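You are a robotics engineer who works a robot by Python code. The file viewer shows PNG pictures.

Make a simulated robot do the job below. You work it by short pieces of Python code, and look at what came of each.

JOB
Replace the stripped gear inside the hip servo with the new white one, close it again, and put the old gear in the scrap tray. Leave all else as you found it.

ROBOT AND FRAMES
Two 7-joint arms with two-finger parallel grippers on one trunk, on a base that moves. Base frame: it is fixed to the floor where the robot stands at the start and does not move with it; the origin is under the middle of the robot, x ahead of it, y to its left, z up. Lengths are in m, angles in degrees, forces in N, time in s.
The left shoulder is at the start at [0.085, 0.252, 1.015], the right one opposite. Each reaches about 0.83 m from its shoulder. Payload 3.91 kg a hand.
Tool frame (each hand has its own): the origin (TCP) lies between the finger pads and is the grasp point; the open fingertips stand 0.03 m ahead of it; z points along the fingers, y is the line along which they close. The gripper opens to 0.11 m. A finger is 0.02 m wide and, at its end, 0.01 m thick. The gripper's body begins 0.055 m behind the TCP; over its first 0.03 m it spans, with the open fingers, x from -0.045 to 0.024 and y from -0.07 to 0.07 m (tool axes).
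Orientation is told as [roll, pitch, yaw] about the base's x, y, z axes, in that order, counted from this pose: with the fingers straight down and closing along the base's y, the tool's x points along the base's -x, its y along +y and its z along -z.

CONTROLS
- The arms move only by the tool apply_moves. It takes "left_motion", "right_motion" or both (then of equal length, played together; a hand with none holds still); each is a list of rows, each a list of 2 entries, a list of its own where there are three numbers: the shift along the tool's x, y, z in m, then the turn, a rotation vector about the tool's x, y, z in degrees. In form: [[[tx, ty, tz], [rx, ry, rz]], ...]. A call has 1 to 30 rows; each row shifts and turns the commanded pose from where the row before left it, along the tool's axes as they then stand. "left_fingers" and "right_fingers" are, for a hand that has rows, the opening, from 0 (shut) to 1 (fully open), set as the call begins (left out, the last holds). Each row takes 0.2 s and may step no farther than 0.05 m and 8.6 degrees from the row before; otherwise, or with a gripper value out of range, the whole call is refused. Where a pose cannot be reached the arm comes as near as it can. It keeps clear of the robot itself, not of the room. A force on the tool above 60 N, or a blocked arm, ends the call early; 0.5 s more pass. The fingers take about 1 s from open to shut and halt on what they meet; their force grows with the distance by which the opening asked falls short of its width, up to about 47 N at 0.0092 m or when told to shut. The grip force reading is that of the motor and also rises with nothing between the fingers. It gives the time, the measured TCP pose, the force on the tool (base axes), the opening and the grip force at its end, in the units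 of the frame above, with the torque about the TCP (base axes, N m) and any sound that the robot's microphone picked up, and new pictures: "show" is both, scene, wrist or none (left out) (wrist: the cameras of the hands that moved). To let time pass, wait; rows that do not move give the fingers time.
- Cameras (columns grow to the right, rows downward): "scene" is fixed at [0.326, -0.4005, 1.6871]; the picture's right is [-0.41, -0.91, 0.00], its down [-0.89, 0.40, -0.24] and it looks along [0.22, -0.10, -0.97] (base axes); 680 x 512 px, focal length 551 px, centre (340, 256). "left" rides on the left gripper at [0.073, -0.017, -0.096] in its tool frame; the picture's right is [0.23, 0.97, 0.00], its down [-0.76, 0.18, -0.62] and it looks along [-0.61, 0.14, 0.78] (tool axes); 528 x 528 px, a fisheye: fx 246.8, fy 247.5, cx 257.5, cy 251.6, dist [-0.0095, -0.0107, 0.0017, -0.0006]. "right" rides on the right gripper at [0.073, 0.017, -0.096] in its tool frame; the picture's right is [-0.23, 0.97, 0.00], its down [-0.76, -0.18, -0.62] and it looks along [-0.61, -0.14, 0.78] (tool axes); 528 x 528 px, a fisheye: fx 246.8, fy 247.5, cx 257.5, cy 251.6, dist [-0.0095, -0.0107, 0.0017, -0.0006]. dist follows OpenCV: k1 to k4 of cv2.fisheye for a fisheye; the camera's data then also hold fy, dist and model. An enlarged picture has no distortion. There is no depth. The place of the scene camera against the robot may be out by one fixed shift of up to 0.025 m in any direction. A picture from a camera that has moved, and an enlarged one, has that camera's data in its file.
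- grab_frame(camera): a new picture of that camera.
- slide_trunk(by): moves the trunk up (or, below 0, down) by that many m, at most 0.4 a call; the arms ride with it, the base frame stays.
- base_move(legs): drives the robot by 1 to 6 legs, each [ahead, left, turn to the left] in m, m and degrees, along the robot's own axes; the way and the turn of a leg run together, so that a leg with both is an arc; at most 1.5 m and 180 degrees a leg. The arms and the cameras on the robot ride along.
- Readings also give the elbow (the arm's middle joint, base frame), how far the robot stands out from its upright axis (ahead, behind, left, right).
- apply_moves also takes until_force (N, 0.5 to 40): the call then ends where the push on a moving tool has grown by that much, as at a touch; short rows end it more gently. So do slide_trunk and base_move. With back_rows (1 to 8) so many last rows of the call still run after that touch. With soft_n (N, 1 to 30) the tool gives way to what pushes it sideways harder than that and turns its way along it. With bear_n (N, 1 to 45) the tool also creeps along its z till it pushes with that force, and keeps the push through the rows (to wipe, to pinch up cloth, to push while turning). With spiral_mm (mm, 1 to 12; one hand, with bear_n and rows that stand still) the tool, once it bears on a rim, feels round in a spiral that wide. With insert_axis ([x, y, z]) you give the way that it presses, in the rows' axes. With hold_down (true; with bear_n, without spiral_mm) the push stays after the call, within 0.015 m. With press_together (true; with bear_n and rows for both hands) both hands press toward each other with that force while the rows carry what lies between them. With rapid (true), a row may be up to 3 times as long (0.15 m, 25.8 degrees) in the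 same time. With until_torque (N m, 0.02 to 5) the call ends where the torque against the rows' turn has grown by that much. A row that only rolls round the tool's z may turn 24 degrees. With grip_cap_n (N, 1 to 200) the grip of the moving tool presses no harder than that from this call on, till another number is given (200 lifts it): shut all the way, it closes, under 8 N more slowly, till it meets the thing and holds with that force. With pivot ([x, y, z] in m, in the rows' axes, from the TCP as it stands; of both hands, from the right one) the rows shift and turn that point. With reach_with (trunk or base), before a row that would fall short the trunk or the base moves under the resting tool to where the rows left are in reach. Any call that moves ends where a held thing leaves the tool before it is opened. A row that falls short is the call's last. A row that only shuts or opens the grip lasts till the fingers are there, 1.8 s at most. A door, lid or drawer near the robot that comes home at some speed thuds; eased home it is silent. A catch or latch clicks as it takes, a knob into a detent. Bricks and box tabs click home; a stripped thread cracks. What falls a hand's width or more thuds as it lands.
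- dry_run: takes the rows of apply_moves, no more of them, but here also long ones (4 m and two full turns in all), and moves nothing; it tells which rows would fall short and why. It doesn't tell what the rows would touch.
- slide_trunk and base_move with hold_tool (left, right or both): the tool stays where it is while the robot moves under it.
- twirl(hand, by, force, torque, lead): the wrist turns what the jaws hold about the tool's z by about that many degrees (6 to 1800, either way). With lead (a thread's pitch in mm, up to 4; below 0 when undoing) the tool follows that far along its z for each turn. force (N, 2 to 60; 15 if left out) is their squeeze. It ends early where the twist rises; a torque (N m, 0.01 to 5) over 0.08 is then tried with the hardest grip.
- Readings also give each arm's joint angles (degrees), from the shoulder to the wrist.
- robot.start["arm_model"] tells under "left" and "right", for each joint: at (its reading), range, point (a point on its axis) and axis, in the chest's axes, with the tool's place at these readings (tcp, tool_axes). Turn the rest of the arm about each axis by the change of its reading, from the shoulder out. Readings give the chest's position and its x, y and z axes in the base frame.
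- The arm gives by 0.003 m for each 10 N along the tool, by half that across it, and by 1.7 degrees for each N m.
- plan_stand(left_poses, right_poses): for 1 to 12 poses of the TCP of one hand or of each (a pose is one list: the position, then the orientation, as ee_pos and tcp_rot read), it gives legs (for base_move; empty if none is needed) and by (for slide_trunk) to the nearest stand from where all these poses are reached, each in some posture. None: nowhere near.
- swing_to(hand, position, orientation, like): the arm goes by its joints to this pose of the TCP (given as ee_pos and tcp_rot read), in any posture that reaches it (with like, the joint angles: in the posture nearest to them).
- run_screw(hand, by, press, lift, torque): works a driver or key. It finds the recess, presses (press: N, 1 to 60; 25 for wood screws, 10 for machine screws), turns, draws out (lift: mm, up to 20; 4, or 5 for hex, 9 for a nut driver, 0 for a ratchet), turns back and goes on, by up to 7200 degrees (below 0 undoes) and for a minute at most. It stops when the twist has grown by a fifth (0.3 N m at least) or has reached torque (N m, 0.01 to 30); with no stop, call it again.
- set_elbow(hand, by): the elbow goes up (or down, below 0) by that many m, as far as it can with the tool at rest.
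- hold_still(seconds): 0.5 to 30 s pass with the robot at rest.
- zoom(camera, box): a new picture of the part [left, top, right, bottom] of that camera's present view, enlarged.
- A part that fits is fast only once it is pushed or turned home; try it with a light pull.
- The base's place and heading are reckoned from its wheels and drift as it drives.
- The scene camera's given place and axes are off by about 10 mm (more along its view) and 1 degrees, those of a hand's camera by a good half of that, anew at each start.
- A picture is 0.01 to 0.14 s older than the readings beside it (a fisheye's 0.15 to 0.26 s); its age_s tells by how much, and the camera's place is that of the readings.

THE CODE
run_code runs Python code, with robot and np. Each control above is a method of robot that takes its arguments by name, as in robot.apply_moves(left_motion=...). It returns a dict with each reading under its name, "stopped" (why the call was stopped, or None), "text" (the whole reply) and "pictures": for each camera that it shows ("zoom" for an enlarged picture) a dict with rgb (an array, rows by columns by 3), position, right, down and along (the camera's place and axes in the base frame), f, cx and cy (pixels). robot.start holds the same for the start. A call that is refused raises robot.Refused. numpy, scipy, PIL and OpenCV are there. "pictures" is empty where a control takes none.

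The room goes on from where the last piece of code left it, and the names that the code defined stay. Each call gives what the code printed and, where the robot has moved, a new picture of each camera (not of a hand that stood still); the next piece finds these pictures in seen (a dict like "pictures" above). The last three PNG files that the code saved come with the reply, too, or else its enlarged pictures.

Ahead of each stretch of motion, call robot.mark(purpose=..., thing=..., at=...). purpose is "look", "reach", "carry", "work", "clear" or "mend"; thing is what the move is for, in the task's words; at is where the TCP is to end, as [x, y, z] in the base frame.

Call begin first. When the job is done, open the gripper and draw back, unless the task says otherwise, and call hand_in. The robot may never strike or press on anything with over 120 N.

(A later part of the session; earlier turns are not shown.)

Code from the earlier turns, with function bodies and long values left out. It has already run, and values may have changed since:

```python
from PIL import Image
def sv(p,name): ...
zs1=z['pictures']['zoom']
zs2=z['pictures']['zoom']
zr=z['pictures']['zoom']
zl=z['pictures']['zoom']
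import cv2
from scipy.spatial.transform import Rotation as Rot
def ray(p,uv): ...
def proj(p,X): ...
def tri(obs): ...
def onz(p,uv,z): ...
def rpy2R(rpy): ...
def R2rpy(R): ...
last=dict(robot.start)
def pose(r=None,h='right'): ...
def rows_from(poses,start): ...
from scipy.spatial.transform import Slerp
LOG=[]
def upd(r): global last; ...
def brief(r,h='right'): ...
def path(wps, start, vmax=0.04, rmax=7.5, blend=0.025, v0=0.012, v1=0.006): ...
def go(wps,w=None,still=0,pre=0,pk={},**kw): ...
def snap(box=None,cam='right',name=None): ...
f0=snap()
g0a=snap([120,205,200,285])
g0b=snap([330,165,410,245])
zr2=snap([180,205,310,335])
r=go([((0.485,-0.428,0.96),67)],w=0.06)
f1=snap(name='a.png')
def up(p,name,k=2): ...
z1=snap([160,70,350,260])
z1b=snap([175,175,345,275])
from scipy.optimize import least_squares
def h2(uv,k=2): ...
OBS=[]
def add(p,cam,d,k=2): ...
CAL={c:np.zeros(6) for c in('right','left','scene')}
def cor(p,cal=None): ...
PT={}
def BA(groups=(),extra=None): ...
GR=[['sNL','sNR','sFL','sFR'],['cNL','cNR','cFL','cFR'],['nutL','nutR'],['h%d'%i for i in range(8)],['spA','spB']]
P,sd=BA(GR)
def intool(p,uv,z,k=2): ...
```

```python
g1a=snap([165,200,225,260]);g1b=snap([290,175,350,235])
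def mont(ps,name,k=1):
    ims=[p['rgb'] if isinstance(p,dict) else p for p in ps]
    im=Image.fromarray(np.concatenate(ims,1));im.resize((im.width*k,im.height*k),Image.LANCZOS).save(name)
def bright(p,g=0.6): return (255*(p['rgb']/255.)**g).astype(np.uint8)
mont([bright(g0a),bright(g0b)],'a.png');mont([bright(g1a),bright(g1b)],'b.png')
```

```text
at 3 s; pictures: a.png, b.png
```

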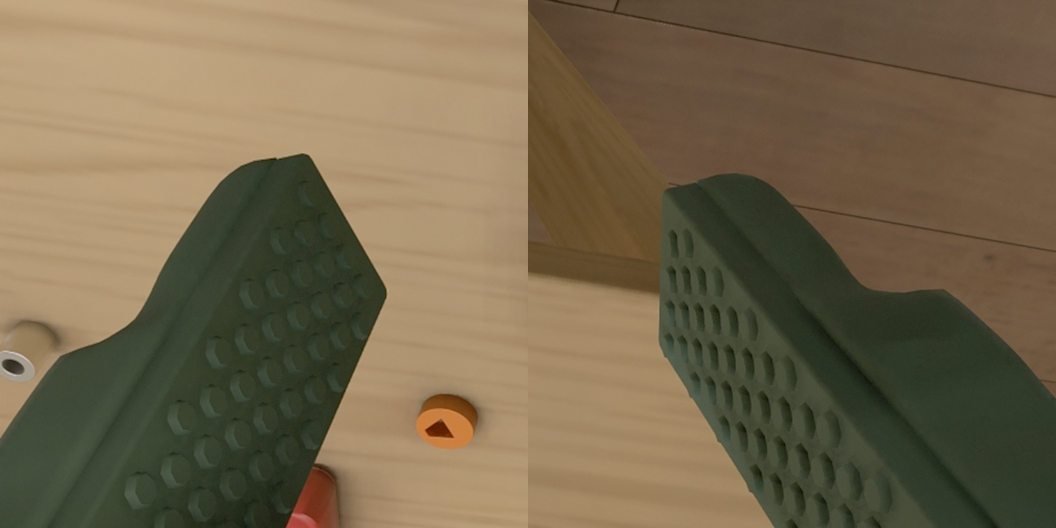

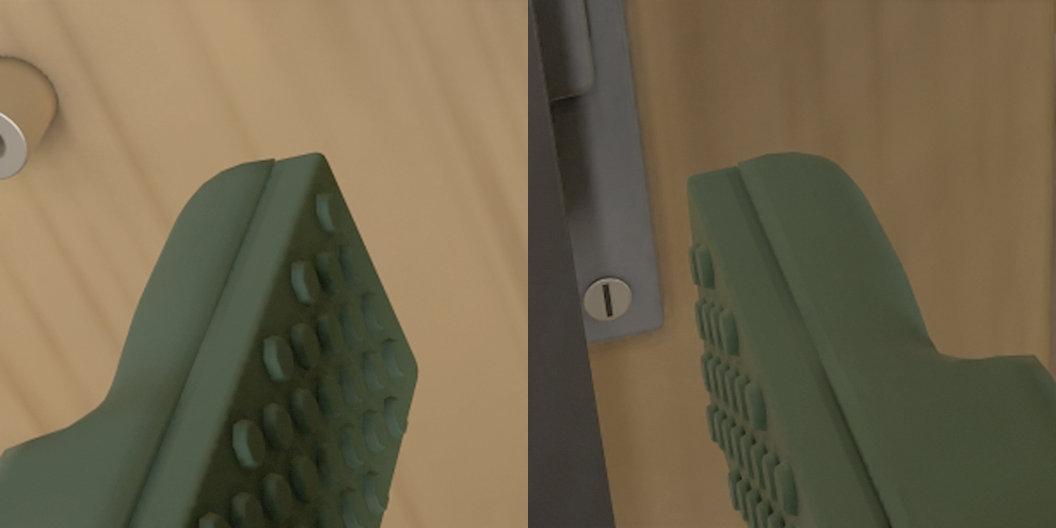

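```python
FO=[(g0a,(306,152),1,-1),(g0a,(388,293),-1,-1),(g0b,(136,190),1,1),(g0b,(131,346),-1,1),(g1a,(321,151),1,-1),(g1a,(419,371),-1,-1),(g1b,(159,177),1,1)]
def mk(a,e):
    def ex(cal,P):
        r=[]
        for p,uv,sx,sy in FO:
            t,R=p['tcp'];w=0.11 if p in () or p is g0a or p is g0b else 0.0602
            X=t+R@np.array([sx*a,sy*(w/2+e),0.03]);r+=list((proj(cor(p,cal),X)-h2(uv,1))/4.)
        return r
    return ex
for a,e in((0.01,0.0),(0.01,0.001),(0.0095,0.0005),(0.01,0.0005)):
    ex=mk(a,e);P,sd=BA(GR,ex);print(a,e,np.array(ex(CAL,P))*4)
    print('horn',np.mean([P['h%d'%i] for i in range(8)],0),P['nutL'],P['nutR'],P['cNL'],P['sNL'])
```

```text
rms 0.5690351605057823 max 4.335412285580229
right [ 2.3115 -1.4415  8.6582] [-0.2518 -0.4117  0.0789] sd [0.3078 0.2909 0.5121]
left [-6.5909  0.5781  1.0224] [-0.5224  0.1495  0.4672] sd [2.4952 2.8508 2.5226]
scene [-5.9752 -6.376  14.7794] [ 0.2757 -0.0424 -0.0497] sd [2.1447 2.2363 2.2542]
0.01 0.0 [-3.0701 -1.1963 -0.0331  4.6197 -0.2732 -3.3066  0.8247  4.2069  4.0849 -4.0642  6.6906  4.6263 -3.7168 -1.5781]
horn [ 0.4873 -0.4286  0.8777] [ 0.5143 -0.3652  0.8667] [ 0.4711 -0.4665  0.8667] [ 0.4914 -0.3481  0.8539] [ 0.4897 -0.3317  0.7661]
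rms 0.5254226553801833 max 4.330907180594323
right [ 2.7156 -0.9875  5.8924] [-0.2634 -0.5853  0.2172] sd [0.2719 0.2723 0.4429]
left [-5.3679  1.483  -0.5683] [-0.5609 -0.0114  0.5115] sd [2.4676 3.0458 2.4583]
scene [-5.7671 -5.9223  9.3337] [0.328  0.0324 0.149 ] sd [2.1581 2.2325 2.1833]
0.01 0.001 [-0.368   0.5126  1.3417  3.111  -1.7243 -3.9851  0.2429  0.5049  0.0523 -0.8638  1.9018  2.7819  1.6372 -3.1616]
horn [ 0.4868 -0.4294  0.8792] [ 0.5141 -0.3658  0.8682] [ 0.4704 -0.4675  0.8682] [ 0.4912 -0.3485  0.8553] [ 0.4895 -0.3321  0.7672]
rms 0.5274275723932293 max 4.346222724088733
right [ 2.4781 -1.0847  7.5518] [-0.2524 -0.4682  0.1482] sd [0.2607 0.266  0.4479]
left [-6.1712  0.9973  0.3503] [-0.5413  0.0824  0.483 ] sd [2.4783 2.9254 2.4566]
scene [-5.9105 -6.4329 12.9034] [ 0.2781 -0.0182  0.0359] sd [2.1299 2.216  2.1768]
0.0095 0.0005 [-1.0069  2.1691 -2.6388 -0.524  -0.44   -0.9988  1.1516 -2.696   3.1731  1.3776  0.6064 -3.2033  0.0559  1.748 ]
horn [ 0.4871 -0.4289  0.8785] [ 0.5142 -0.3654  0.8675] [ 0.4708 -0.4668  0.8675] [ 0.4913 -0.3482  0.8547] [ 0.4896 -0.3318  0.7668]
rms 0.5371417835604398 max 4.33441743461079
right [ 2.5113 -1.2232  7.311 ] [-0.2581 -0.4969  0.1482] sd [0.2687 0.2789 0.4547]
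left [-5.9879  1.0111  0.2478] [-0.5427  0.0694  0.4886] sd [2.4746 2.9316 2.4513]
scene [-5.8642 -6.1581 12.1393] [ 0.3006 -0.0064  0.0492] sd [2.1476 2.2312 2.2003]
0.01 0.0005 [-1.8922 -0.3056  0.5079  3.9183 -0.8999 -3.666   0.6231  2.3644  1.8586 -2.425   4.1219  3.7707 -0.9495 -2.3831]
horn [ 0.487  -0.429   0.8784] [ 0.5142 -0.3655  0.8674] [ 0.4708 -0.467   0.8674] [ 0.4913 -0.3483  0.8546] [ 0.4896 -0.3319  0.7667]
at 3 s; pictures: none, as the robot has not moved
```

```python
EX=mk(0.0097,0.0007);P,sd=BA(GR,EX)
HORN=np.mean([P['h%d'%i] for i in range(8)],0);print(HORN,P['nutL'],P['nutR'],P['cNL'],P['spA'],P['spB'])
def over(p,circs,name,k=2,crop=None,pts=(),g=0.7):
    im=cv2.resize(bright(p,g),None,fx=k,fy=k,interpolation=cv2.INTER_CUBIC);q=cor(p)
    cols=[(255,0,0),(0,255,255),(255,0,255),(0,255,0),(255,255,255),(0,0,255),(255,128,0)]
    for i,(c,r,z) in enumerate(circs):
        for a in np.linspace(0,2*np.pi,60,endpoint=False):
            uv=proj(q,(c[0]+r*np.cos(a),c[1]+r*np.sin(a),z))*k-.5
            cv2.circle(im,(int(round(uv[0])),int(round(uv[1]))),1,cols[i%7],-1)
    for X in pts:
        uv=proj(q,X)*k-.5;cv2.drawMarker(im,(int(round(uv[0])),int(round(uv[1]))),(255,0,0),cv2.MARKER_CROSS,12,1)
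    if crop: im=im[crop[1]:crop[3],crop[0]:crop[2]]
    if name: sv(im,name)
    return im
zc=P['cNL'][2]
over(zr2,[(HORN,0.017,HORN[2]),(HORN,0.017,HORN[2]-0.004),(HORN,0.013,HORN[2]-0.012),(HORN,0.011,zc),(P['nutR'],0.012,P['nutR'][2]),(P['nutR'],0.012,P['nutR'][2]-0.01)],'a.png',k=5,crop=(450,1300,1550,2000))
U=np.array([-np.cos(np.radians(67.1)),-np.sin(np.radians(67.1)),0]);V=np.array([-U[1],U[0],0]);print(U,V)
O=(P['nutL']+P['nutR'])/2;O[2]=0
def uv_(X): X=np.array(X,float);return np.array([(X-O)@U,(X-O)@V,X[2]])
def W(u,v,z): return O+u*U+v*V+np.array([0,0,z])
for n in P: print(n,uv_(P[n]))
print('horn',uv_(HORN))
# seam of the cover
q=cor(zr2)
for uv in((284,340),(900,427)):
    o,d=ray(q,h2(uv));s=(uv_(P['cNL'])[1]-(o-O)@V)/(d@V);print('seam',uv_(o+s*d))
zt=0.7605
sc=dict(robot.start['pictures']['scene']);sc['cam']='scene';sc=cor(sc)
for n,uv in dict(newgear=(233.5,201),blue=(327,193),orange=(378,248),tray=(429,200),sp3=(460,254),sp4=(532,253),sp5=(531,326),tabNL=(149,370),tabNR=(679,359),tabFL=(160,165),kneeNL=(599,315),sheetL=(172,164),sheetR=(409,160)).items(): print(n,uv_(onz(sc,uv,zt)),onz(sc,uv,zt))
```

```text
rms 0.5162000740584362 max 4.338276266112284
right [ 2.5811 -1.0488  6.8895] [-0.2552 -0.5173  0.1715] sd [0.2601 0.2576 0.4298]
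left [-5.84    1.1802 -0.0109] [-0.5487  0.0451  0.4932] sd [2.4707 2.9663 2.4435]
scene [-5.8863 -6.1751 11.4401] [0.3021 0.0045 0.078 ] sd [2.1369 2.2111 2.1582]
[ 0.487  -0.4291  0.8788] [ 0.5142 -0.3655  0.8678] [ 0.4707 -0.4671  0.8678] [ 0.4912 -0.3483  0.8549] [ 0.586  -0.4775  0.7744] [ 0.6399 -0.4362  0.7744]
[-0.3891 -0.9212  0.    ] [ 0.9212 -0.3891  0.    ]
cFL [-0.0622  0.0284  0.8549]
cFR [0.0621 0.0276 0.8549]
cNL [-0.0622 -0.0275  0.8549]
cNR [ 0.0617 -0.0283  0.8549]
h0 [ 0.0269 -0.0001  0.8788]
h1 [ 0.0231 -0.0093  0.8788]
h2 [ 0.0138 -0.0131  0.8788]
h3 [ 0.0046 -0.0092  0.8788]
h4 [0.0009 0.     0.8788]
h5 [0.0047 0.0092 0.8788]
h6 [0.0139 0.013  0.8788]
h7 [0.0232 0.0091 0.8788]
nutL [-0.0552  0.0003  0.8678]
nutR [ 0.0552 -0.0003  0.8678]
sFL [-0.0765  0.037   0.767 ]
sFR [0.0764 0.0362 0.7669]
sNL [-0.0766 -0.0354  0.767 ]
sNR [ 0.0761 -0.0361  0.767 ]
spA [0.02   0.11   0.7744]
spB [-0.0391  0.1436  0.7744]
horn [ 0.0139 -0.      0.8788]
seam [ 0.0615 -0.0275  0.8143]
seam [-0.0619 -0.0275  0.8161]
newgear [-0.1347  0.1815  0.7605] [ 0.712  -0.3628  0.7605]
blue [0.03   0.1922 0.7605] [ 0.6578 -0.5187  0.7605]
orange [0.1158 0.0896 0.7605] [ 0.5299 -0.5579  0.7605]
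tray [0.2092 0.1746 0.7605] [ 0.5719 -0.677   0.7605]
sp3 [0.2561 0.0754 0.7605] [ 0.4622 -0.6816  0.7605]
sp4 [0.3799 0.074  0.7605] [ 0.4128 -0.7951  0.7605]
sp5 [ 0.3646 -0.0509  0.7605] [ 0.3037 -0.7323  0.7605]
tabNL [-0.2664 -0.1067  0.7605] [ 0.4978 -0.1294  0.7605]
tabNR [ 0.6012 -0.1109  0.7605] [ 0.1563 -0.9269  0.7605]
tabFL [-0.2677  0.2529  0.7605] [ 0.8296 -0.2682  0.7605]
kneeNL [ 0.4801 -0.0354  0.7605] [ 0.2729 -0.8448  0.7605]
sheetL [-0.2463  0.2543  0.7605] [ 0.8225 -0.2884  0.7605]
sheetR [0.1782 0.2513 0.7605] [ 0.6545 -0.6783  0.7605]
at 3 s; pictures: a.png
```

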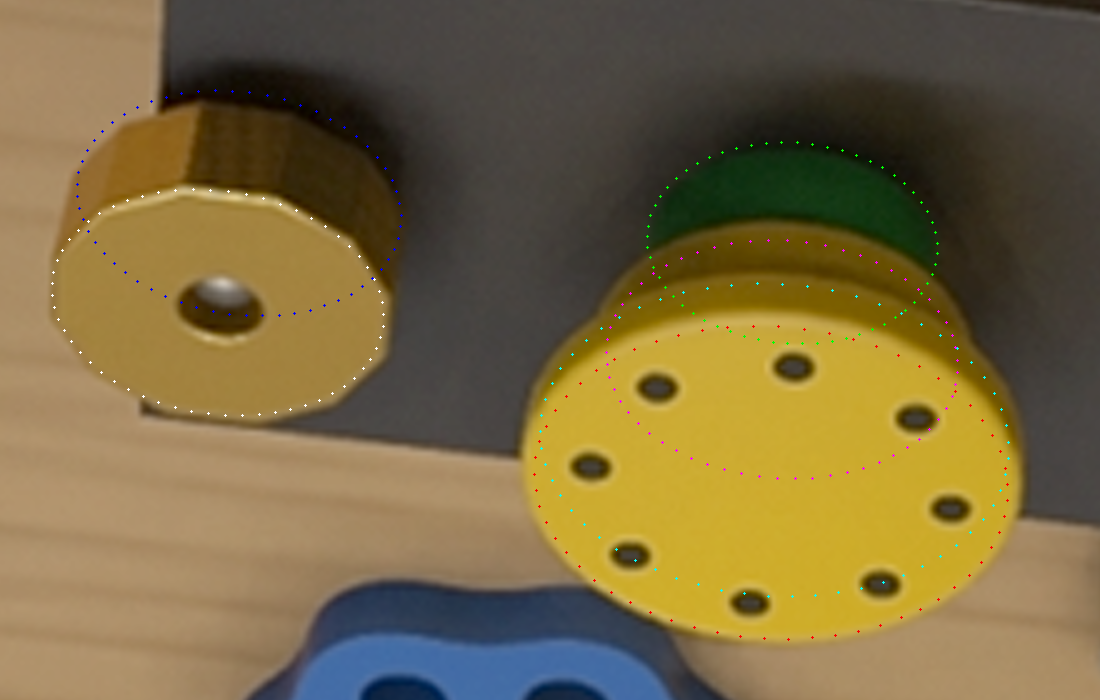

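```python
YAW=67.1
tg=W(0.0139,0,0.898)
robot.mark(purpose='reach',thing='yellow horn of the hip servo',at=list(tg))
r=go([(tg+[0,0,0.03],YAW),(tg,YAW)],w=0.05)
print(tg,uv_(pose()[0]))
z2=snap([175,130,345,300]);up(z2,'a.png')
t,R=z2['tcp'];p=z2;print(R.T@(p['position']-t),R.T@p['right'],R.T@p['down'],R.T@p['along'])
over(z2,[(HORN,0.018,HORN[2])],'b.png',pts=[P[n] for n in P])
```

```text
t 4.2 pos [0.4878, -0.4306, 0.8968] rot [0.2, -0.1, 67.4] F [-0.5, 0.2, -0.2] T [0.03, 0.01, 0.03] w 0.0501 gf 0.0 stop None
   right joints allow a turn about the tool's z of: [200.0, -130.0]
[ 0.487  -0.4291  0.898 ] [0.015  0.0013 0.8968]
[ 0.0733  0.0175 -0.097 ] [-0.2277  0.9737 -0.0034] [-0.762  -0.1804 -0.6219] [-0.6061 -0.1392  0.7831]
at 4 s; pictures: scene, right, a.png, b.png
```

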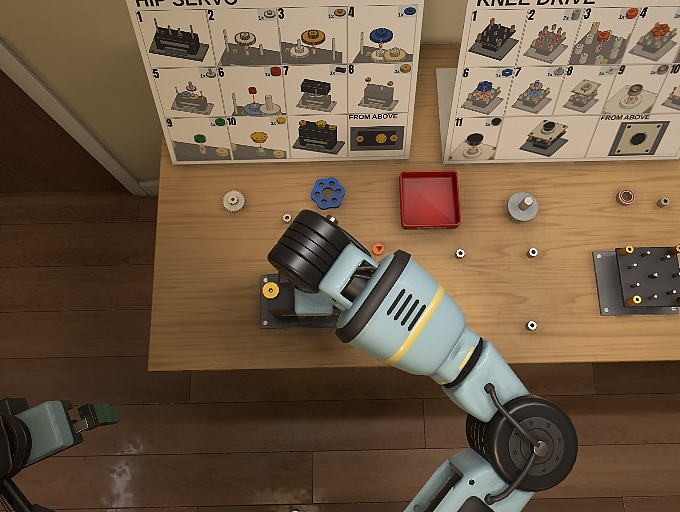

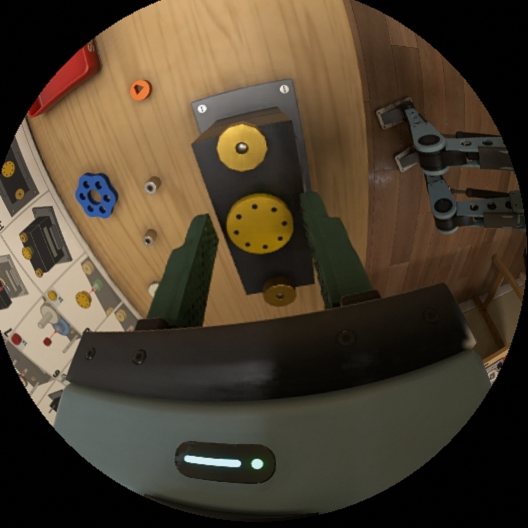

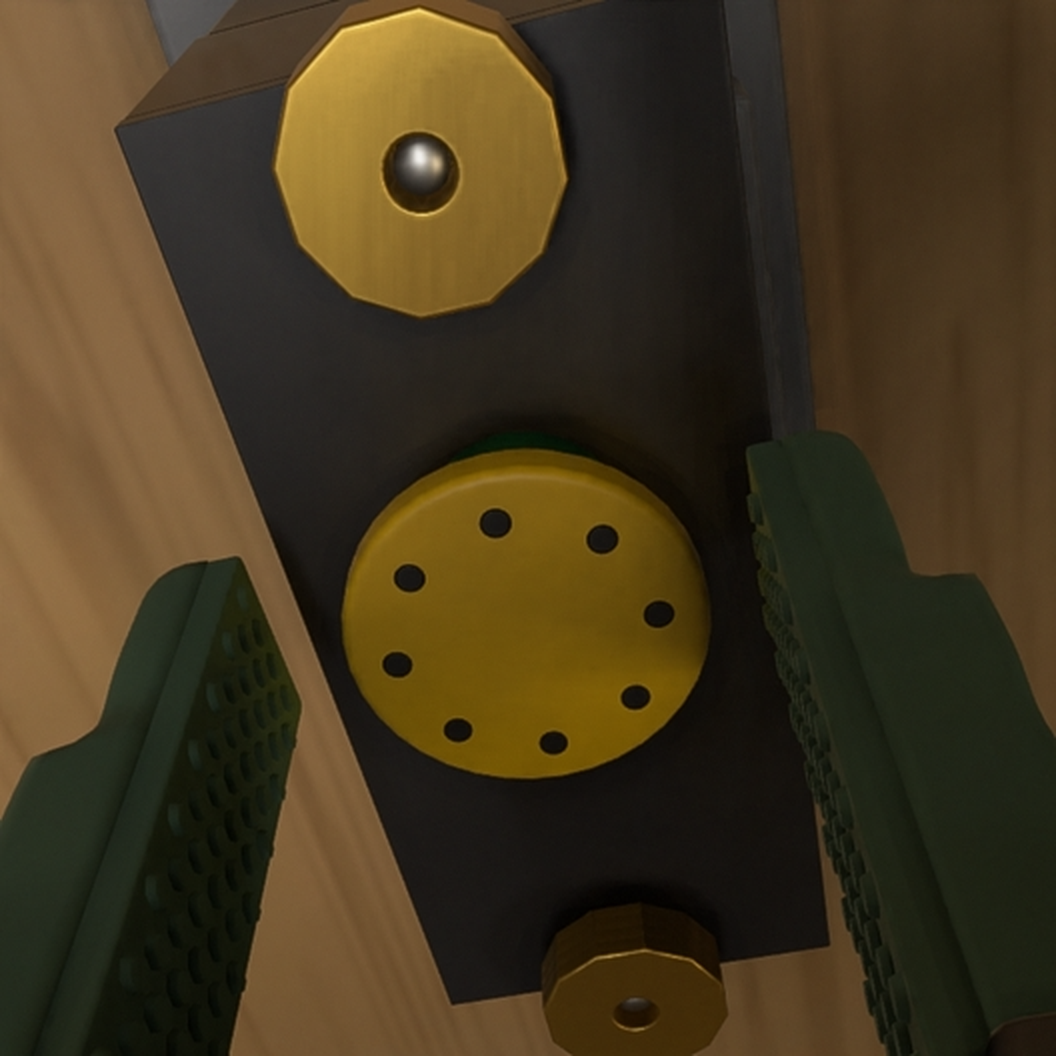

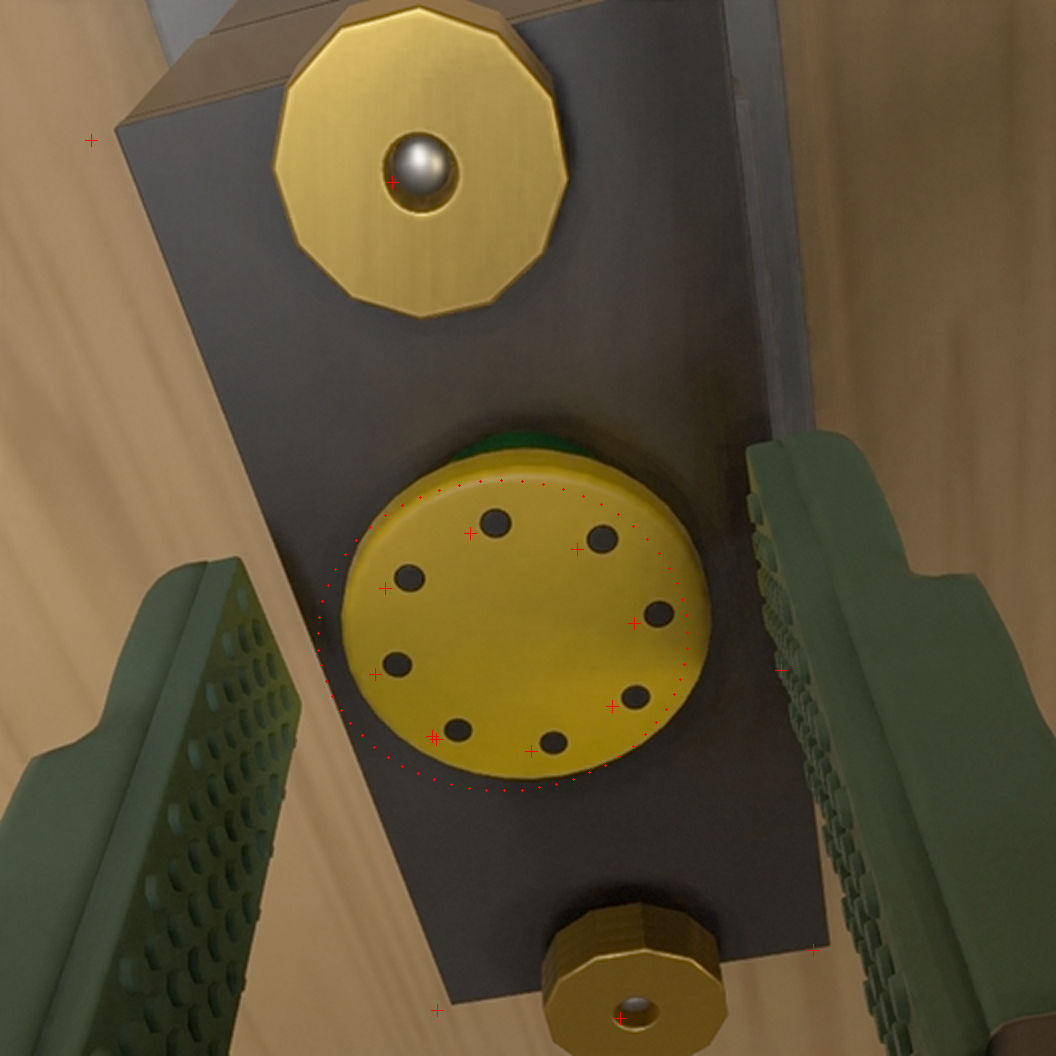

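```python
add(z2,'right',dict(nutR=(421,174),nutL=(636,1013),h0=(495,523),h1=(602,539),h2=(659,614),h3=(635,697),h4=(553,742),h5=(457,730),h6=(397,664),h7=(409,578),cFR=(116,128),cFL=(451,1004),cNL=(830,945)))
def pnp(p,obs,prior=(0.003,0.5)):
    q=cor(p);M=np.array([q['right'],q['down'],q['along']]).T
    def mkq(x):
        qq=dict(q);qq['position']=q['position']+x[:3];qq['right'],qq['down'],qq['along']=(Rot.from_rotvec(x[3:]).as_matrix()@M).T;return qq
    def res(x):
        qq=mkq(x);return np.r_[np.concatenate([(proj(qq,X)-uv)/0.5 for X,uv in obs]),x[:3]/prior[0],x[3:]/np.radians(prior[1])]
    s=least_squares(res,np.zeros(6),x_scale=0.001);return mkq(s.x),s.x,np.sqrt(np.mean(s.fun[:-6]**2))*0.5
for p in (zr2,z1,z2):
    qq,x,e=pnp(p,[(P[n],uv) for pp,n,uv in OBS if pp is p and n in P]);t,R=p['tcp']
    print('dx',x[:3]*1000,np.degrees(x[3:]),'rms',e,'cam rep',p['position'],'tcp',t,'img cam in read tool',R.T@(qq['position']-t),R.T@qq['along'],R.T@qq['right'])
print(last['text'])
ra=robot.grab_frame(camera='right');print(ra['text']);print(ra['pictures']['right']['position'])
```

```text
dx [-0.8357 -0.5259 -0.2809] [-0.0007 -0.1043  0.1328] rms 0.18045344976323505 cam rep [ 0.237  -0.3433  1.1073] tcp [ 0.3106 -0.3593  1.0128] img cam in read tool [ 0.0701  0.0172 -0.0885] [-0.6095 -0.15    0.7785] [-0.2331  0.9724  0.0049]
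dx [0.14   0.0445 0.0306] [ 0.0019  0.0537 -0.0649] rms 0.18702067890517154 cam rep [ 0.4402 -0.49    1.0541] tcp [ 0.4842 -0.4285  0.9591] img cam in read tool [ 0.0696  0.0175 -0.0892] [-0.6082 -0.1511  0.7793] [-0.2348  0.972   0.0053]
dx [ 2.1014 -0.61    0.4871] [-0.1131 -0.1451  0.1098] rms 0.3865281277929163 cam rep [ 0.4437 -0.4918  0.9937] tcp [ 0.4878 -0.4306  0.8968] img cam in read tool [ 0.0691  0.0171 -0.0914] [-0.6071 -0.1499  0.7804] [-0.2337  0.9723  0.005 ]
time: 4.2
left_ee_pos: [0.4242, -0.0796, 1.0147]
left_tcp_rot: [0.0, 0.0, 0.0]
left_wrist_force: [1.1, 0.8, 0.6]
left_ft_torque: [0.0, 0.01, -0.04]
left_grip_width: 0.11
left_grasp_force: 0.0
left_joint angles: [134.4, -3.6, -67.3, 85.5, -81.5, 112.5, -87.3]
left_elbow: [0.4088, 0.2042, 1.0862]
right_ee_pos: [0.4878, -0.4306, 0.8968]
right_tcp_rot: [0.2, -0.1, 67.4]
right_wrist_force: [-0.5, 0.2, -0.2]
right_ft_torque: [0.03, 0.01, 0.03]
right_grip_width: 0.0501
right_grasp_force: 0.0
right_joint angles: [132.2, 72.3, -87.2, 102.7, 94.8, -99.3, -36.5]
right_elbow: [0.2156, -0.5591, 1.0335]
right joints allow a turn about the tool's z of: [200.0, -130.0]
trunk travel left (down, up): [-0.275, 0.239]
robot x, y, heading: [0.0006, 0.0024, 0.2]
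stands out: [0.549, 0.319, 0.312, 0.626]
chest position: [0.0684, -0.0006, 1.0299]
chest axes: [[0.8212, 0.0, -0.5706], [0.0, 1.0, 0.0], [0.5706, 0.0, 0.8212]]
taken
[ 0.4437 -0.4918  0.9937]
at 4 s; pictures: none, as the robot has not moved
```

```python
def camM(p):
    M=np.array([p['right'],p['down'],p['along']]).T;U_,_,Vt=np.linalg.svd(M);return U_@Vt
t,R=f1['tcp'];HE0=(R.T@(f1['position']-t),R.T@camM(f1))
MODE='tcp'
def cor(p,cal=None):
    c=(cal or CAL)[p['cam']];M=camM(p);pos=p['position']
    if p['cam']=='right' and MODE=='tcp':
        t,R=p.get('true',p['tcp']);M=R@HE0[1];pos=t+R@HE0[0]
    M2=M@Rot.from_rotvec(c[3:]).as_matrix();q=dict(p)
    q['position']=pos+M@c[:3];q['right'],q['down'],q['along']=M2.T;return q
for MODE in('cam','tcp'):
    P,sd=BA(GR,EX);print(MODE,np.array(EX(CAL,P))*4)
    print('horn',np.mean([P['h%d'%i] for i in range(8)],0),P['nutL'],P['nutR'],P['cNL'],P['sNL'],np.linalg.norm(P['nutL']-P['nutR']))
    for p in (zr2,z1,z2):
        ob=[(P[n],uv) for pp,n,uv in OBS if pp is p and n in P];q=cor(p)
        qq,x,e=pnp(p,ob);print('  rms0',np.sqrt(np.mean([(proj(q,X)-uv)**2 for X,uv in ob])),x[:3]*1000,np.degrees(x[3:]),e)
```

```text
rms 1.9384425491439605 max 10.495590470939892
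right [-0.3332  0.5921  7.0242] [0.1861 0.3717 1.565 ] sd [0.3563 0.2611 0.5012]
left [-2.0555  3.052   0.5919] [-0.256  -0.1131  0.7867] sd [2.4962 3.8018 2.685 ]
scene [ -7.1743 -25.2535   8.8543] [-1.1534  0.0965  0.7534] sd [3.0318 3.2631 2.229 ]
cam [ -0.8044   8.0203   0.8035   7.6004  -3.9291 -18.0202  -0.2531 -17.1821   4.3645   1.9095   5.9054   0.9547   0.9302 -18.3916]
horn [ 0.4862 -0.4278  0.8775] [ 0.514  -0.3642  0.8669] [ 0.4688 -0.4655  0.8669] [ 0.491  -0.346   0.8538] [ 0.4873 -0.3288  0.7664] 0.1109150605248924
  rms0 2.645010025472138 [-1.1849  5.7084  3.0222] [-1.1997  0.4659  0.0501] 0.49182482868539634
  rms0 0.8816864776935553 [-1.4112 -0.1649 -0.8301] [ 0.1632 -0.3385 -0.1567] 0.42221216849649457
  rms0 1.4923397231684592 [-0.3208  0.0714 -0.9089] [ 0.0679 -0.355  -0.1175] 0.6243801546402236
rms 0.8926818097568434 max 4.414825742333951
right [1.9536 0.888  6.919 ] [ 0.5491 -0.3159  0.2438] sd [0.2508 0.1908 0.5105]
left [-2.1322  1.2644  0.5635] [-0.2999  0.1428  0.5353] sd [2.3545 2.928  2.6435]
scene [-11.0668  -8.9546   3.1729] [ 0.1054  0.3549 -0.1271] sd [2.6732 2.5659 2.2769]
tcp [ 3.74    1.3774  1.8147  1.6778 -2.5756 -0.8775 -0.5237 -0.507   4.0919  1.1529  2.2382  1.6395  1.0635 -0.893 ]
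horn [ 0.4872 -0.4287  0.8753] [ 0.5145 -0.3645  0.8641] [ 0.4707 -0.4671  0.8641] [ 0.4911 -0.3469  0.8507] [ 0.4888 -0.3306  0.7613] 0.11151609988955455
  rms0 0.9407552356895258 [-2.1298  2.1444  0.2872] [-0.3905 -0.1276  0.0067] 0.45436863642029013
  rms0 0.7592666067579481 [-0.2587 -0.1145 -1.4772] [ 0.1533 -0.1434 -0.0694] 0.362375654199026
  rms0 0.4571859360386929 [-0.0982 -0.3035  0.0963] [ 0.1102 -0.0442 -0.0065] 0.19577630269612076
at 4 s; pictures: none, as the robot has not moved
```

```python
def pkey(p): return tuple(np.round(p['tcp'][0],4))
DP={}
FO=[(g0a,(306,152),1,-1,.11),(g0a,(388,293),-1,-1,.11),(g0b,(136,190),1,1,.11),(g0b,(131,346),-1,1,.11),(g1a,(321,151),1,-1,.0602),(g1a,(419,371),-1,-1,.0602),(g1b,(159,177),1,1,.0602)]
def truep(p,dp=None):
    t,R=p['tcp'];d=(DP if dp is None else dp).get(pkey(p),np.zeros(6));return t+d[:3],Rot.from_rotvec(d[3:]).as_matrix()@R
def cor(p,cal=None,dp=None):
    c=(cal or CAL)[p['cam']]
    if p['cam']=='right':
        t,R=truep(p,dp);M=R@HE0[1];pos=t+R@HE0[0]
    else: M=camM(p);pos=p['position']
    M2=M@Rot.from_rotvec(c[3:]).as_matrix();q=dict(p)
    q['position']=pos+M@c[:3];q['right'],q['down'],q['along']=M2.T;return q
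def BA(groups,sp=0.0005,sr=0.12,extra=None,quiet=False):
    names=sorted({n for _,n,_ in OBS if sum(1 for o in OBS if o[1]==n)>1})
    X0=[PT[n] if n in PT else tri([(cor(p),uv) for p,m,uv in OBS if m==n])[0] for n in names]
    keys=sorted({pkey(p) for p,_,_ in OBS if p['cam']=='right'});nn=18+3*len(names)
    def unpack(x): return {c:x[6*i:6*i+6] for i,c in enumerate(CAL)},{n:x[18+3*i:21+3*i] for i,n in enumerate(names)},{k:x[nn+6*i:nn+6*i+6] for i,k in enumerate(keys)},x[-2:]
    def res(x):
        cal,P,dp,(a,e)=unpack(x);r=[];cc={}
        for p,n,uv in OBS:
            if n not in P: continue
            if id(p) not in cc: cc[id(p)]=cor(p,cal,dp)
            r+=list((proj(cc[id(p)],P[n])-uv)/(0.5 if p['cam']=='right' else 1.0))
        for c,s in(('right',1),('left',1),('scene',2.5)): r+=list(cal[c][:3]/(0.004*s))+list(cal[c][3:]/np.radians(0.5*s))
        for g in groups:
            zz=np.array([P[n][2] for n in g]);r+=list((zz-zz.mean())/0.0001)
        for k in keys: r+=list(dp[k][:3]/sp)+list(dp[k][3:]/np.radians(sr))
        for p,uv,sx,sy,w in FO:
            t,R=truep(p,dp);r+=list((proj(cor(p,cal,dp),t+R@np.array([sx*a,sy*(w/2+e),0.03]))-h2(uv,1))/2.5)
        r+=[(a-0.01)/0.0005,(e-0.0005)/0.0005]
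        if extra: r+=list(extra(P))
        return np.array(r)
    s=least_squares(res,np.r_[np.concatenate([CAL[c] for c in CAL]),np.concatenate(X0),np.concatenate([DP.get(k,np.zeros(6)) for k in keys]),0.01,0.0005],x_scale=0.001,loss='soft_l1',max_nfev=30)
    cal,P,dp,ae=unpack(s.x);CAL.update(cal);PT.update(P);DP.update(dp)
    sd=np.sqrt(np.diag(np.linalg.inv(s.jac.T@s.jac)))
    print('rms',np.sqrt(np.mean(s.fun**2)),'max',abs(s.fun).max(),'a,e',ae,'right',CAL['right'][:3]*1000,np.degrees(CAL['right'][3:]),'sd',sd[:3]*1000)
    if not quiet:
        for k in keys: print(np.array(k),dp[k][:3]*1000,np.degrees(dp[k][3:]))
    return P
P=BA(GR)
HORN=np.mean([P['h%d'%i] for i in range(8)],0)
print('horn',HORN,P['nutL'],P['nutR'],P['cNL'],P['sNL'],np.linalg.norm(P['nutL']-P['nutR']))
t,R=truep(z2);print('horn in tool',R.T@(HORN-t), 'axis',np.degrees(np.arctan2(*(P['sNL']-P['sNR'])[1::-1])))
```

```text
rms 0.5952463364123585 max 5.1389484698106 a,e [0.0097 0.0006] right [ 2.154  -1.0276  7.3043] [-0.2159 -0.3285  0.1747] sd [0.3846 0.3389 0.8247]
[ 0.3106 -0.3593  1.0128] [-1.0246 -0.1261 -0.3745] [-0.0301  0.0082  0.0278]
[ 0.4842 -0.4285  0.9591] [ 0.0572 -0.1208 -0.1858] [ 0.0347  0.0046 -0.0576]
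[ 0.4878 -0.4306  0.8968] [0.4575 0.3371 1.585 ] [-0.02    0.0039 -0.0104]
horn [ 0.4871 -0.4288  0.8777] [ 0.5143 -0.3649  0.8668] [ 0.4708 -0.4667  0.8668] [ 0.4912 -0.3477  0.8538] [ 0.4893 -0.3312  0.7659] 0.11070790984778887
horn in tool [-0.0009  0.0016  0.0207] axis 66.95100385380532
at 4 s; pictures: none, as the robot has not moved
```

```python
Z=[[0,0,0],[0,0,0]]
def rel(rows,w=None,**kw):
    if w is not None: kw['right_fingers']=float(w/0.11)
    rr=[[[float(a) for a in r[0]],[float(a) for a in r[1]]] if np.ndim(r[0]) else [[float(a) for a in r],[0,0,0]] for r in rows]
    r=upd(robot.apply_moves(right_motion=rr,**kw));brief(r);return r
robot.mark(purpose='reach',thing='yellow horn of the hip servo',at=list(W(0.0139,0,0.8975)))
r=rel([(-0.0009,0.0015,0),Z,Z,Z,Z],w=0.0,grip_cap_n=35)
z3=snap([175,130,345,300]);up(z3,'a.png')
```

```text
t 5.6 pos [0.486, -0.4286, 0.8973] rot [0.3, -0.2, 67.2] F [0.1, 0.9, 0.2] T [0.01, -0.02, -0.01] w 0.0348 gf 28.3 stop None
   right joints allow a turn about the tool's z of: [200.0, -130.0]
at 6 s; pictures: scene, right, a.png
```

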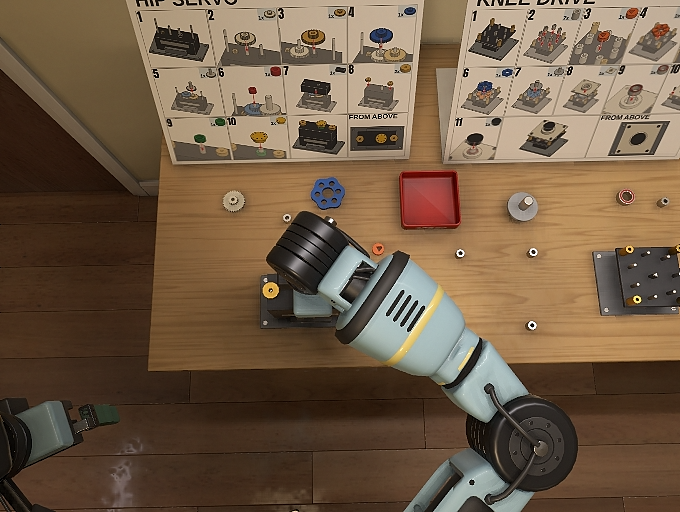

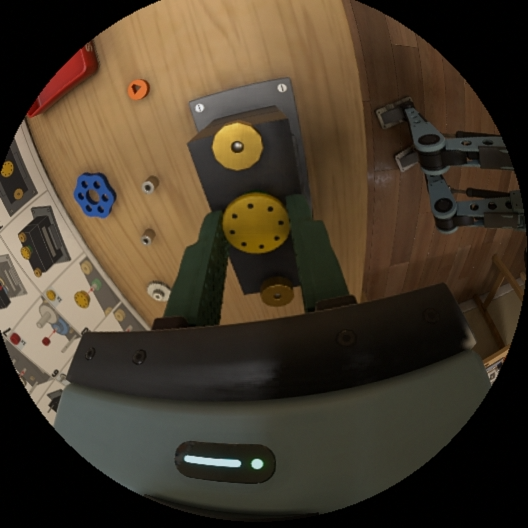

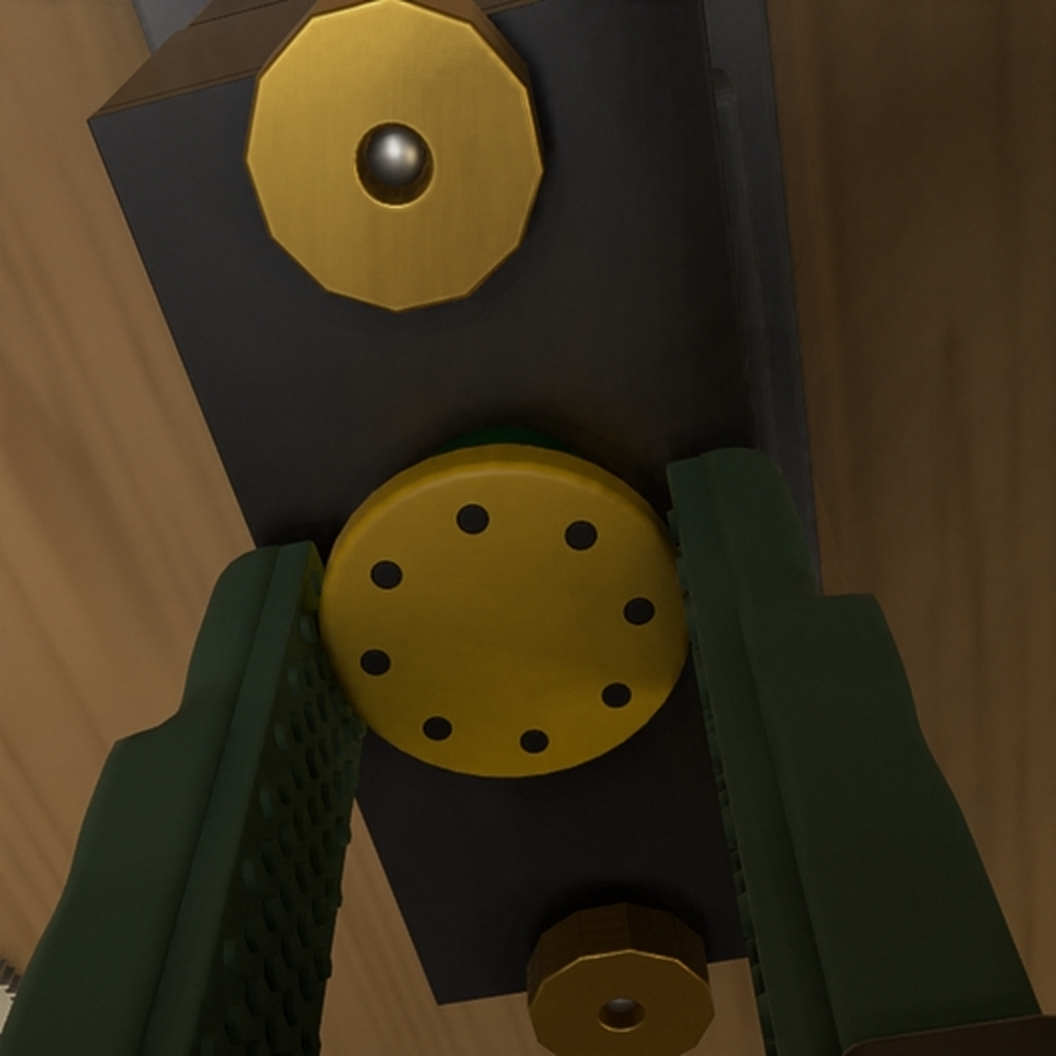

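```python
add(z3,'right',dict(nutR=(395,165),nutL=(621,1013),h0=(472,519),h1=(581,535),h2=(639,611),h3=(616,695),h4=(534,741),h5=(437,728),h6=(375,662),h7=(386,575),cFR=(89,119),cFL=(439,1004)))
P=BA(GR);HORN=np.mean([P['h%d'%i] for i in range(8)],0)
t,R=truep(z3);print('horn in tool',R.T@(HORN-t),t,R2rpy(R),z3['position'])
GRIP={'horn':(t,R)}
robot.mark(purpose='work',thing='yellow horn: pull it off the shaft',at=list(W(0.0139,0,0.93)))
r=rel([(0,0,-0.002),(0,0,-0.003),(0,0,-0.003),(0,0,-0.004),(0,0,-0.004),(0,0,-0.005),(0,0,-0.006),(0,0,-0.005)])
z4=snap([175,100,345,270]);up(z4,'a.png')
```

```text
rms 0.5914733206336784 max 5.179581338451101 a,e [0.0097 0.0006] right [ 2.1673 -0.973   7.2999] [-0.1938 -0.3338  0.1716] sd [0.3752 0.3312 0.8114]
[ 0.3106 -0.3593  1.0128] [-1.2356 -0.1284 -0.3709] [-0.0297  0.0126  0.001 ]
[ 0.4842 -0.4285  0.9591] [-0.1949 -0.214  -0.2564] [ 0.0527  0.0276 -0.084 ]
[ 0.486  -0.4286  0.8973] [0.8723 0.1578 0.0551] [-0.0292 -0.0493  0.0916]
[ 0.4878 -0.4306  0.8968] [0.1645 0.2326 1.5183] [-0.0036  0.0256 -0.0432]
horn in tool [ 0.0005 -0.0002  0.0197] [ 0.4869 -0.4284  0.8974] [ 0.2432 -0.1922 67.2918] [ 0.4425 -0.4895  0.9942]
t 7.6 pos [0.489, -0.4272, 0.9294] rot [0.3, -0.2, 67.2] F [1.0, -0.6, 0.4] T [-0.01, -0.03, 0.02] w 0.0348 gf 28.6 stop None
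   right joints allow a turn about the tool's z of: [200.0, -130.0] | heard: pop
at 8 s; pictures: scene, right, a.png
```

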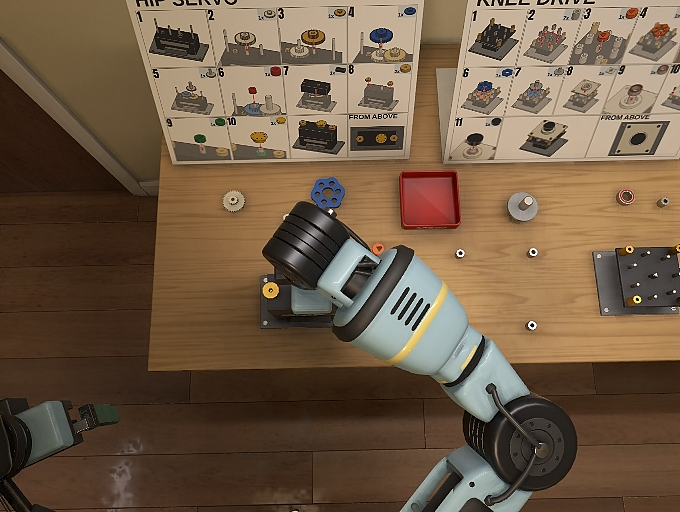

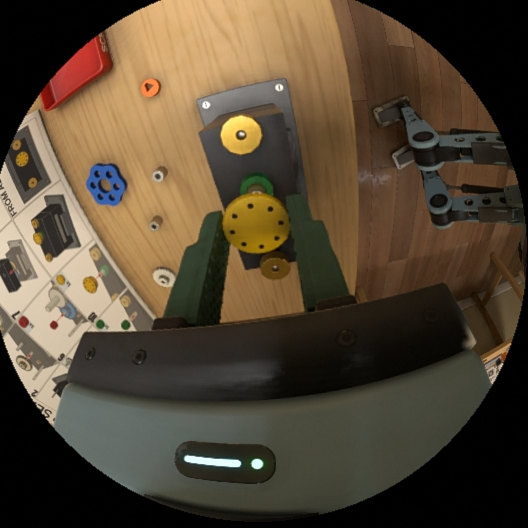

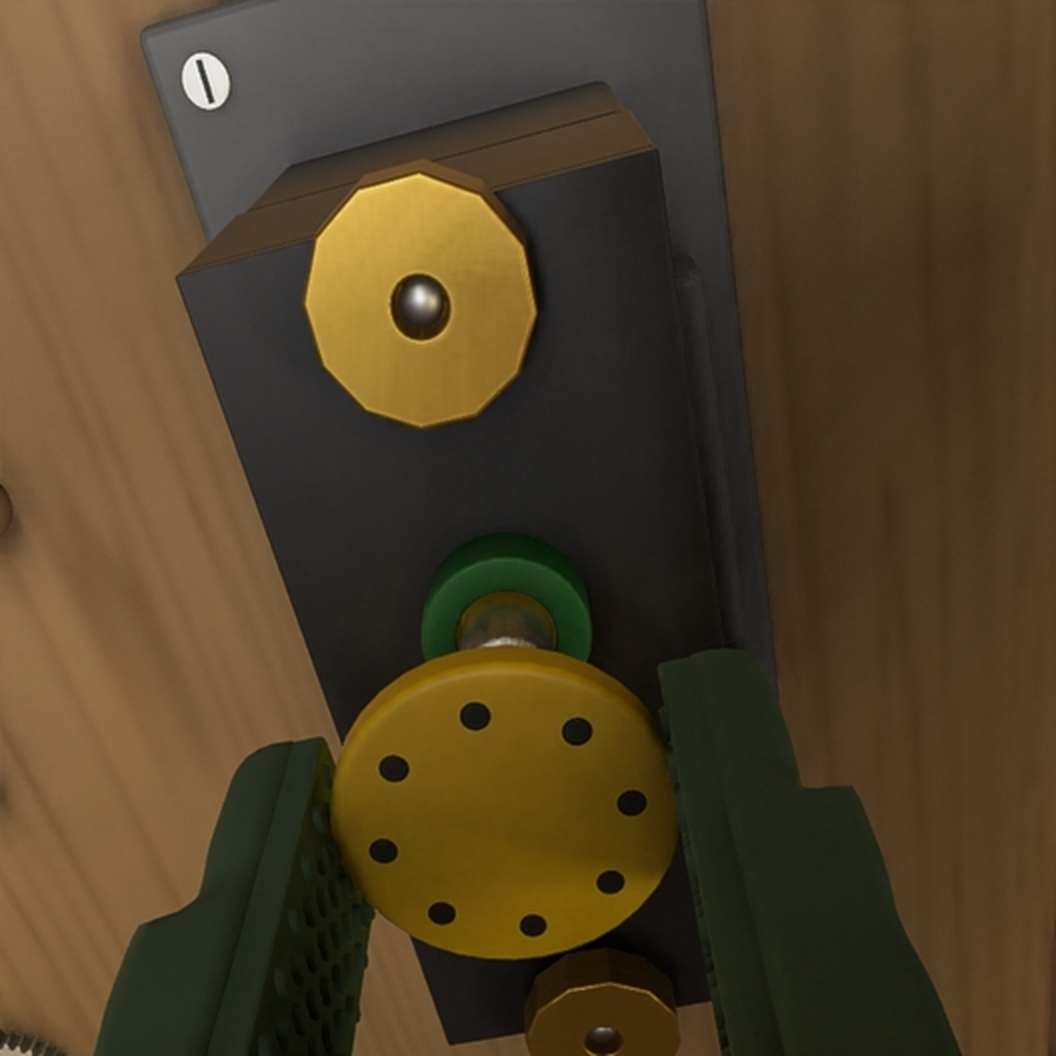

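```python
add(z4,'right',dict(nutR=(420,307),nutL=(602,1042),cFR=(176,278),cNR=(657,149),cFL=(449,1044),sFR=(206,81)))
P=BA(GR,sp=0.0012,sr=0.15);HORN=np.mean([P['h%d'%i] for i in range(8)],0)
for p in (zr2,z1,z2,z3,z4):
    t,R=truep(p);print(t,R2rpy(R),'| read',p['tcp'][0],'| cam',p['position']-R@HE0[0], R2rpy(camM(p)@HE0[1].T))
print('cmd d12',np.array([0.487,-0.4291,0.898])-z1['tcp'][0],truep(z2)[0]-truep(z1)[0])
print('cmd d23',z2['tcp'][1]@[-0.0009,0.0015,0],truep(z3)[0]-truep(z2)[0])
print('cmd d34',z3['tcp'][1]@[0,0,-0.032],truep(z4)[0]-truep(z3)[0])
print('horn',HORN,P['nutL'],P['nutR'],P['cNL'],P['sNL'],np.linalg.norm(P['nutL']-P['nutR']))
```

```text
rms 0.5592013685615462 max 5.1184933795348115 a,e [0.0097 0.0006] right [ 2.1494 -1.1357  7.2503] [-0.2592 -0.3169  0.1331] sd [0.419  0.3434 0.8341]
[ 0.3106 -0.3593  1.0128] [-1.4488  0.1454 -0.2324] [ 0.0004 -0.024   0.0138]
[ 0.4842 -0.4285  0.9591] [ 0.198  -0.0253  0.0549] [ 0.071   0.0506 -0.1038]
[ 0.486  -0.4286  0.8973] [1.3003 0.4471 0.2407] [-0.0349 -0.0586  0.0782]
[ 0.4878 -0.4306  0.8968] [0.5954 0.5131 1.7228] [-0.0078  0.0323 -0.061 ]
[ 0.489  -0.4272  0.9294] [-1.9125 -1.0728 -2.1342] [-0.0585 -0.0641  0.0956]
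[ 0.3092 -0.3592  1.0126] [-0.0997 -0.224   0.1138] | read [ 0.3106 -0.3593  1.0128] | cam [ 0.3111 -0.3592  1.0124] [-0.0422 -0.1509  0.0028]
[ 0.4844 -0.4285  0.9592] [-0.1254 -0.1453 66.696 ] | read [ 0.4842 -0.4285  0.9591] | cam [ 0.4842 -0.4285  0.9591] [-0.2 -0.1 66.8]
[ 0.4884 -0.4301  0.8985] [ 0.2268 -0.0804 67.3389] | read [ 0.4878 -0.4306  0.8968] | cam [ 0.4865 -0.4296  0.8986] [ 0.4644 -0.0349 67.2913]
[ 0.4873 -0.4282  0.8975] [ 0.2324 -0.1905 67.2784] | read [ 0.486  -0.4286  0.8973] | cam [ 0.4854 -0.4272  0.8992] [ 0.3185 -0.0772 67.2745]
[ 0.4871 -0.4283  0.9273] [ 0.2183 -0.1708 67.2959] | read [ 0.489  -0.4272  0.9294] | cam [ 0.4856 -0.4283  0.9314] [ 0.3442 -0.0251 67.3254]
cmd d12 [ 0.0028 -0.0006 -0.0611] [ 0.004  -0.0016 -0.0606]
cmd d23 [-0.001   0.0014  0.    ] [-0.0011  0.0019 -0.001 ]
cmd d34 [ 0.0001 -0.0002  0.032 ] [-0.0002 -0.0001  0.0297]
horn [ 0.4873 -0.4285  0.8777] [ 0.5146 -0.3646  0.8668] [ 0.4709 -0.4665  0.8669] [ 0.4914 -0.3473  0.8538] [ 0.4894 -0.3308  0.766 ] 0.11089648158766512
at 8 s; pictures: none, as the robot has not moved
```

```python
print(z4['age_s'])
r=upd(robot.hold_still(seconds=0.5));brief(r)
z4b=snap([175,100,345,270]);print(z4b['age_s'],z4b['position'],z4['position'])
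a=cv2.cvtColor(z4['rgb'],cv2.COLOR_RGB2GRAY).astype(np.float32);b=cv2.cvtColor(z4b['rgb'],cv2.COLOR_RGB2GRAY).astype(np.float32)
for (x,y) in((210,153),(103,40),(328,75),(260,400)):
    s=np.s_[y-32:y+32,x-32:x+32];print(cv2.phaseCorrelate(a[s].copy(),b[s].copy(),cv2.createHanningWindow((64,64),cv2.CV_32F)))
```

```text
0.247
t 8.1 pos [0.489, -0.4272, 0.9294] rot [0.3, -0.2, 67.2] F [-0.6, 0.2, -0.2] T [-0.01, 0.0, 0.01] w 0.0348 gf 28.3 stop None
0.225 [ 0.4427 -0.4906  1.0264] [ 0.4427 -0.4906  1.0264]
((0.6716380497878376, -3.708888262241807), 0.8650721409358084)
((1.8833151650030793, -0.9743409387013102), 0.9928429168649018)
((-0.7714483186587984, -1.7239449970183713), 0.8986013708636165)
((-0.036695277610860444, 0.1054358243721687), 0.8117526981513947)
at 8 s; pictures: scene, 040_zoom.png
```

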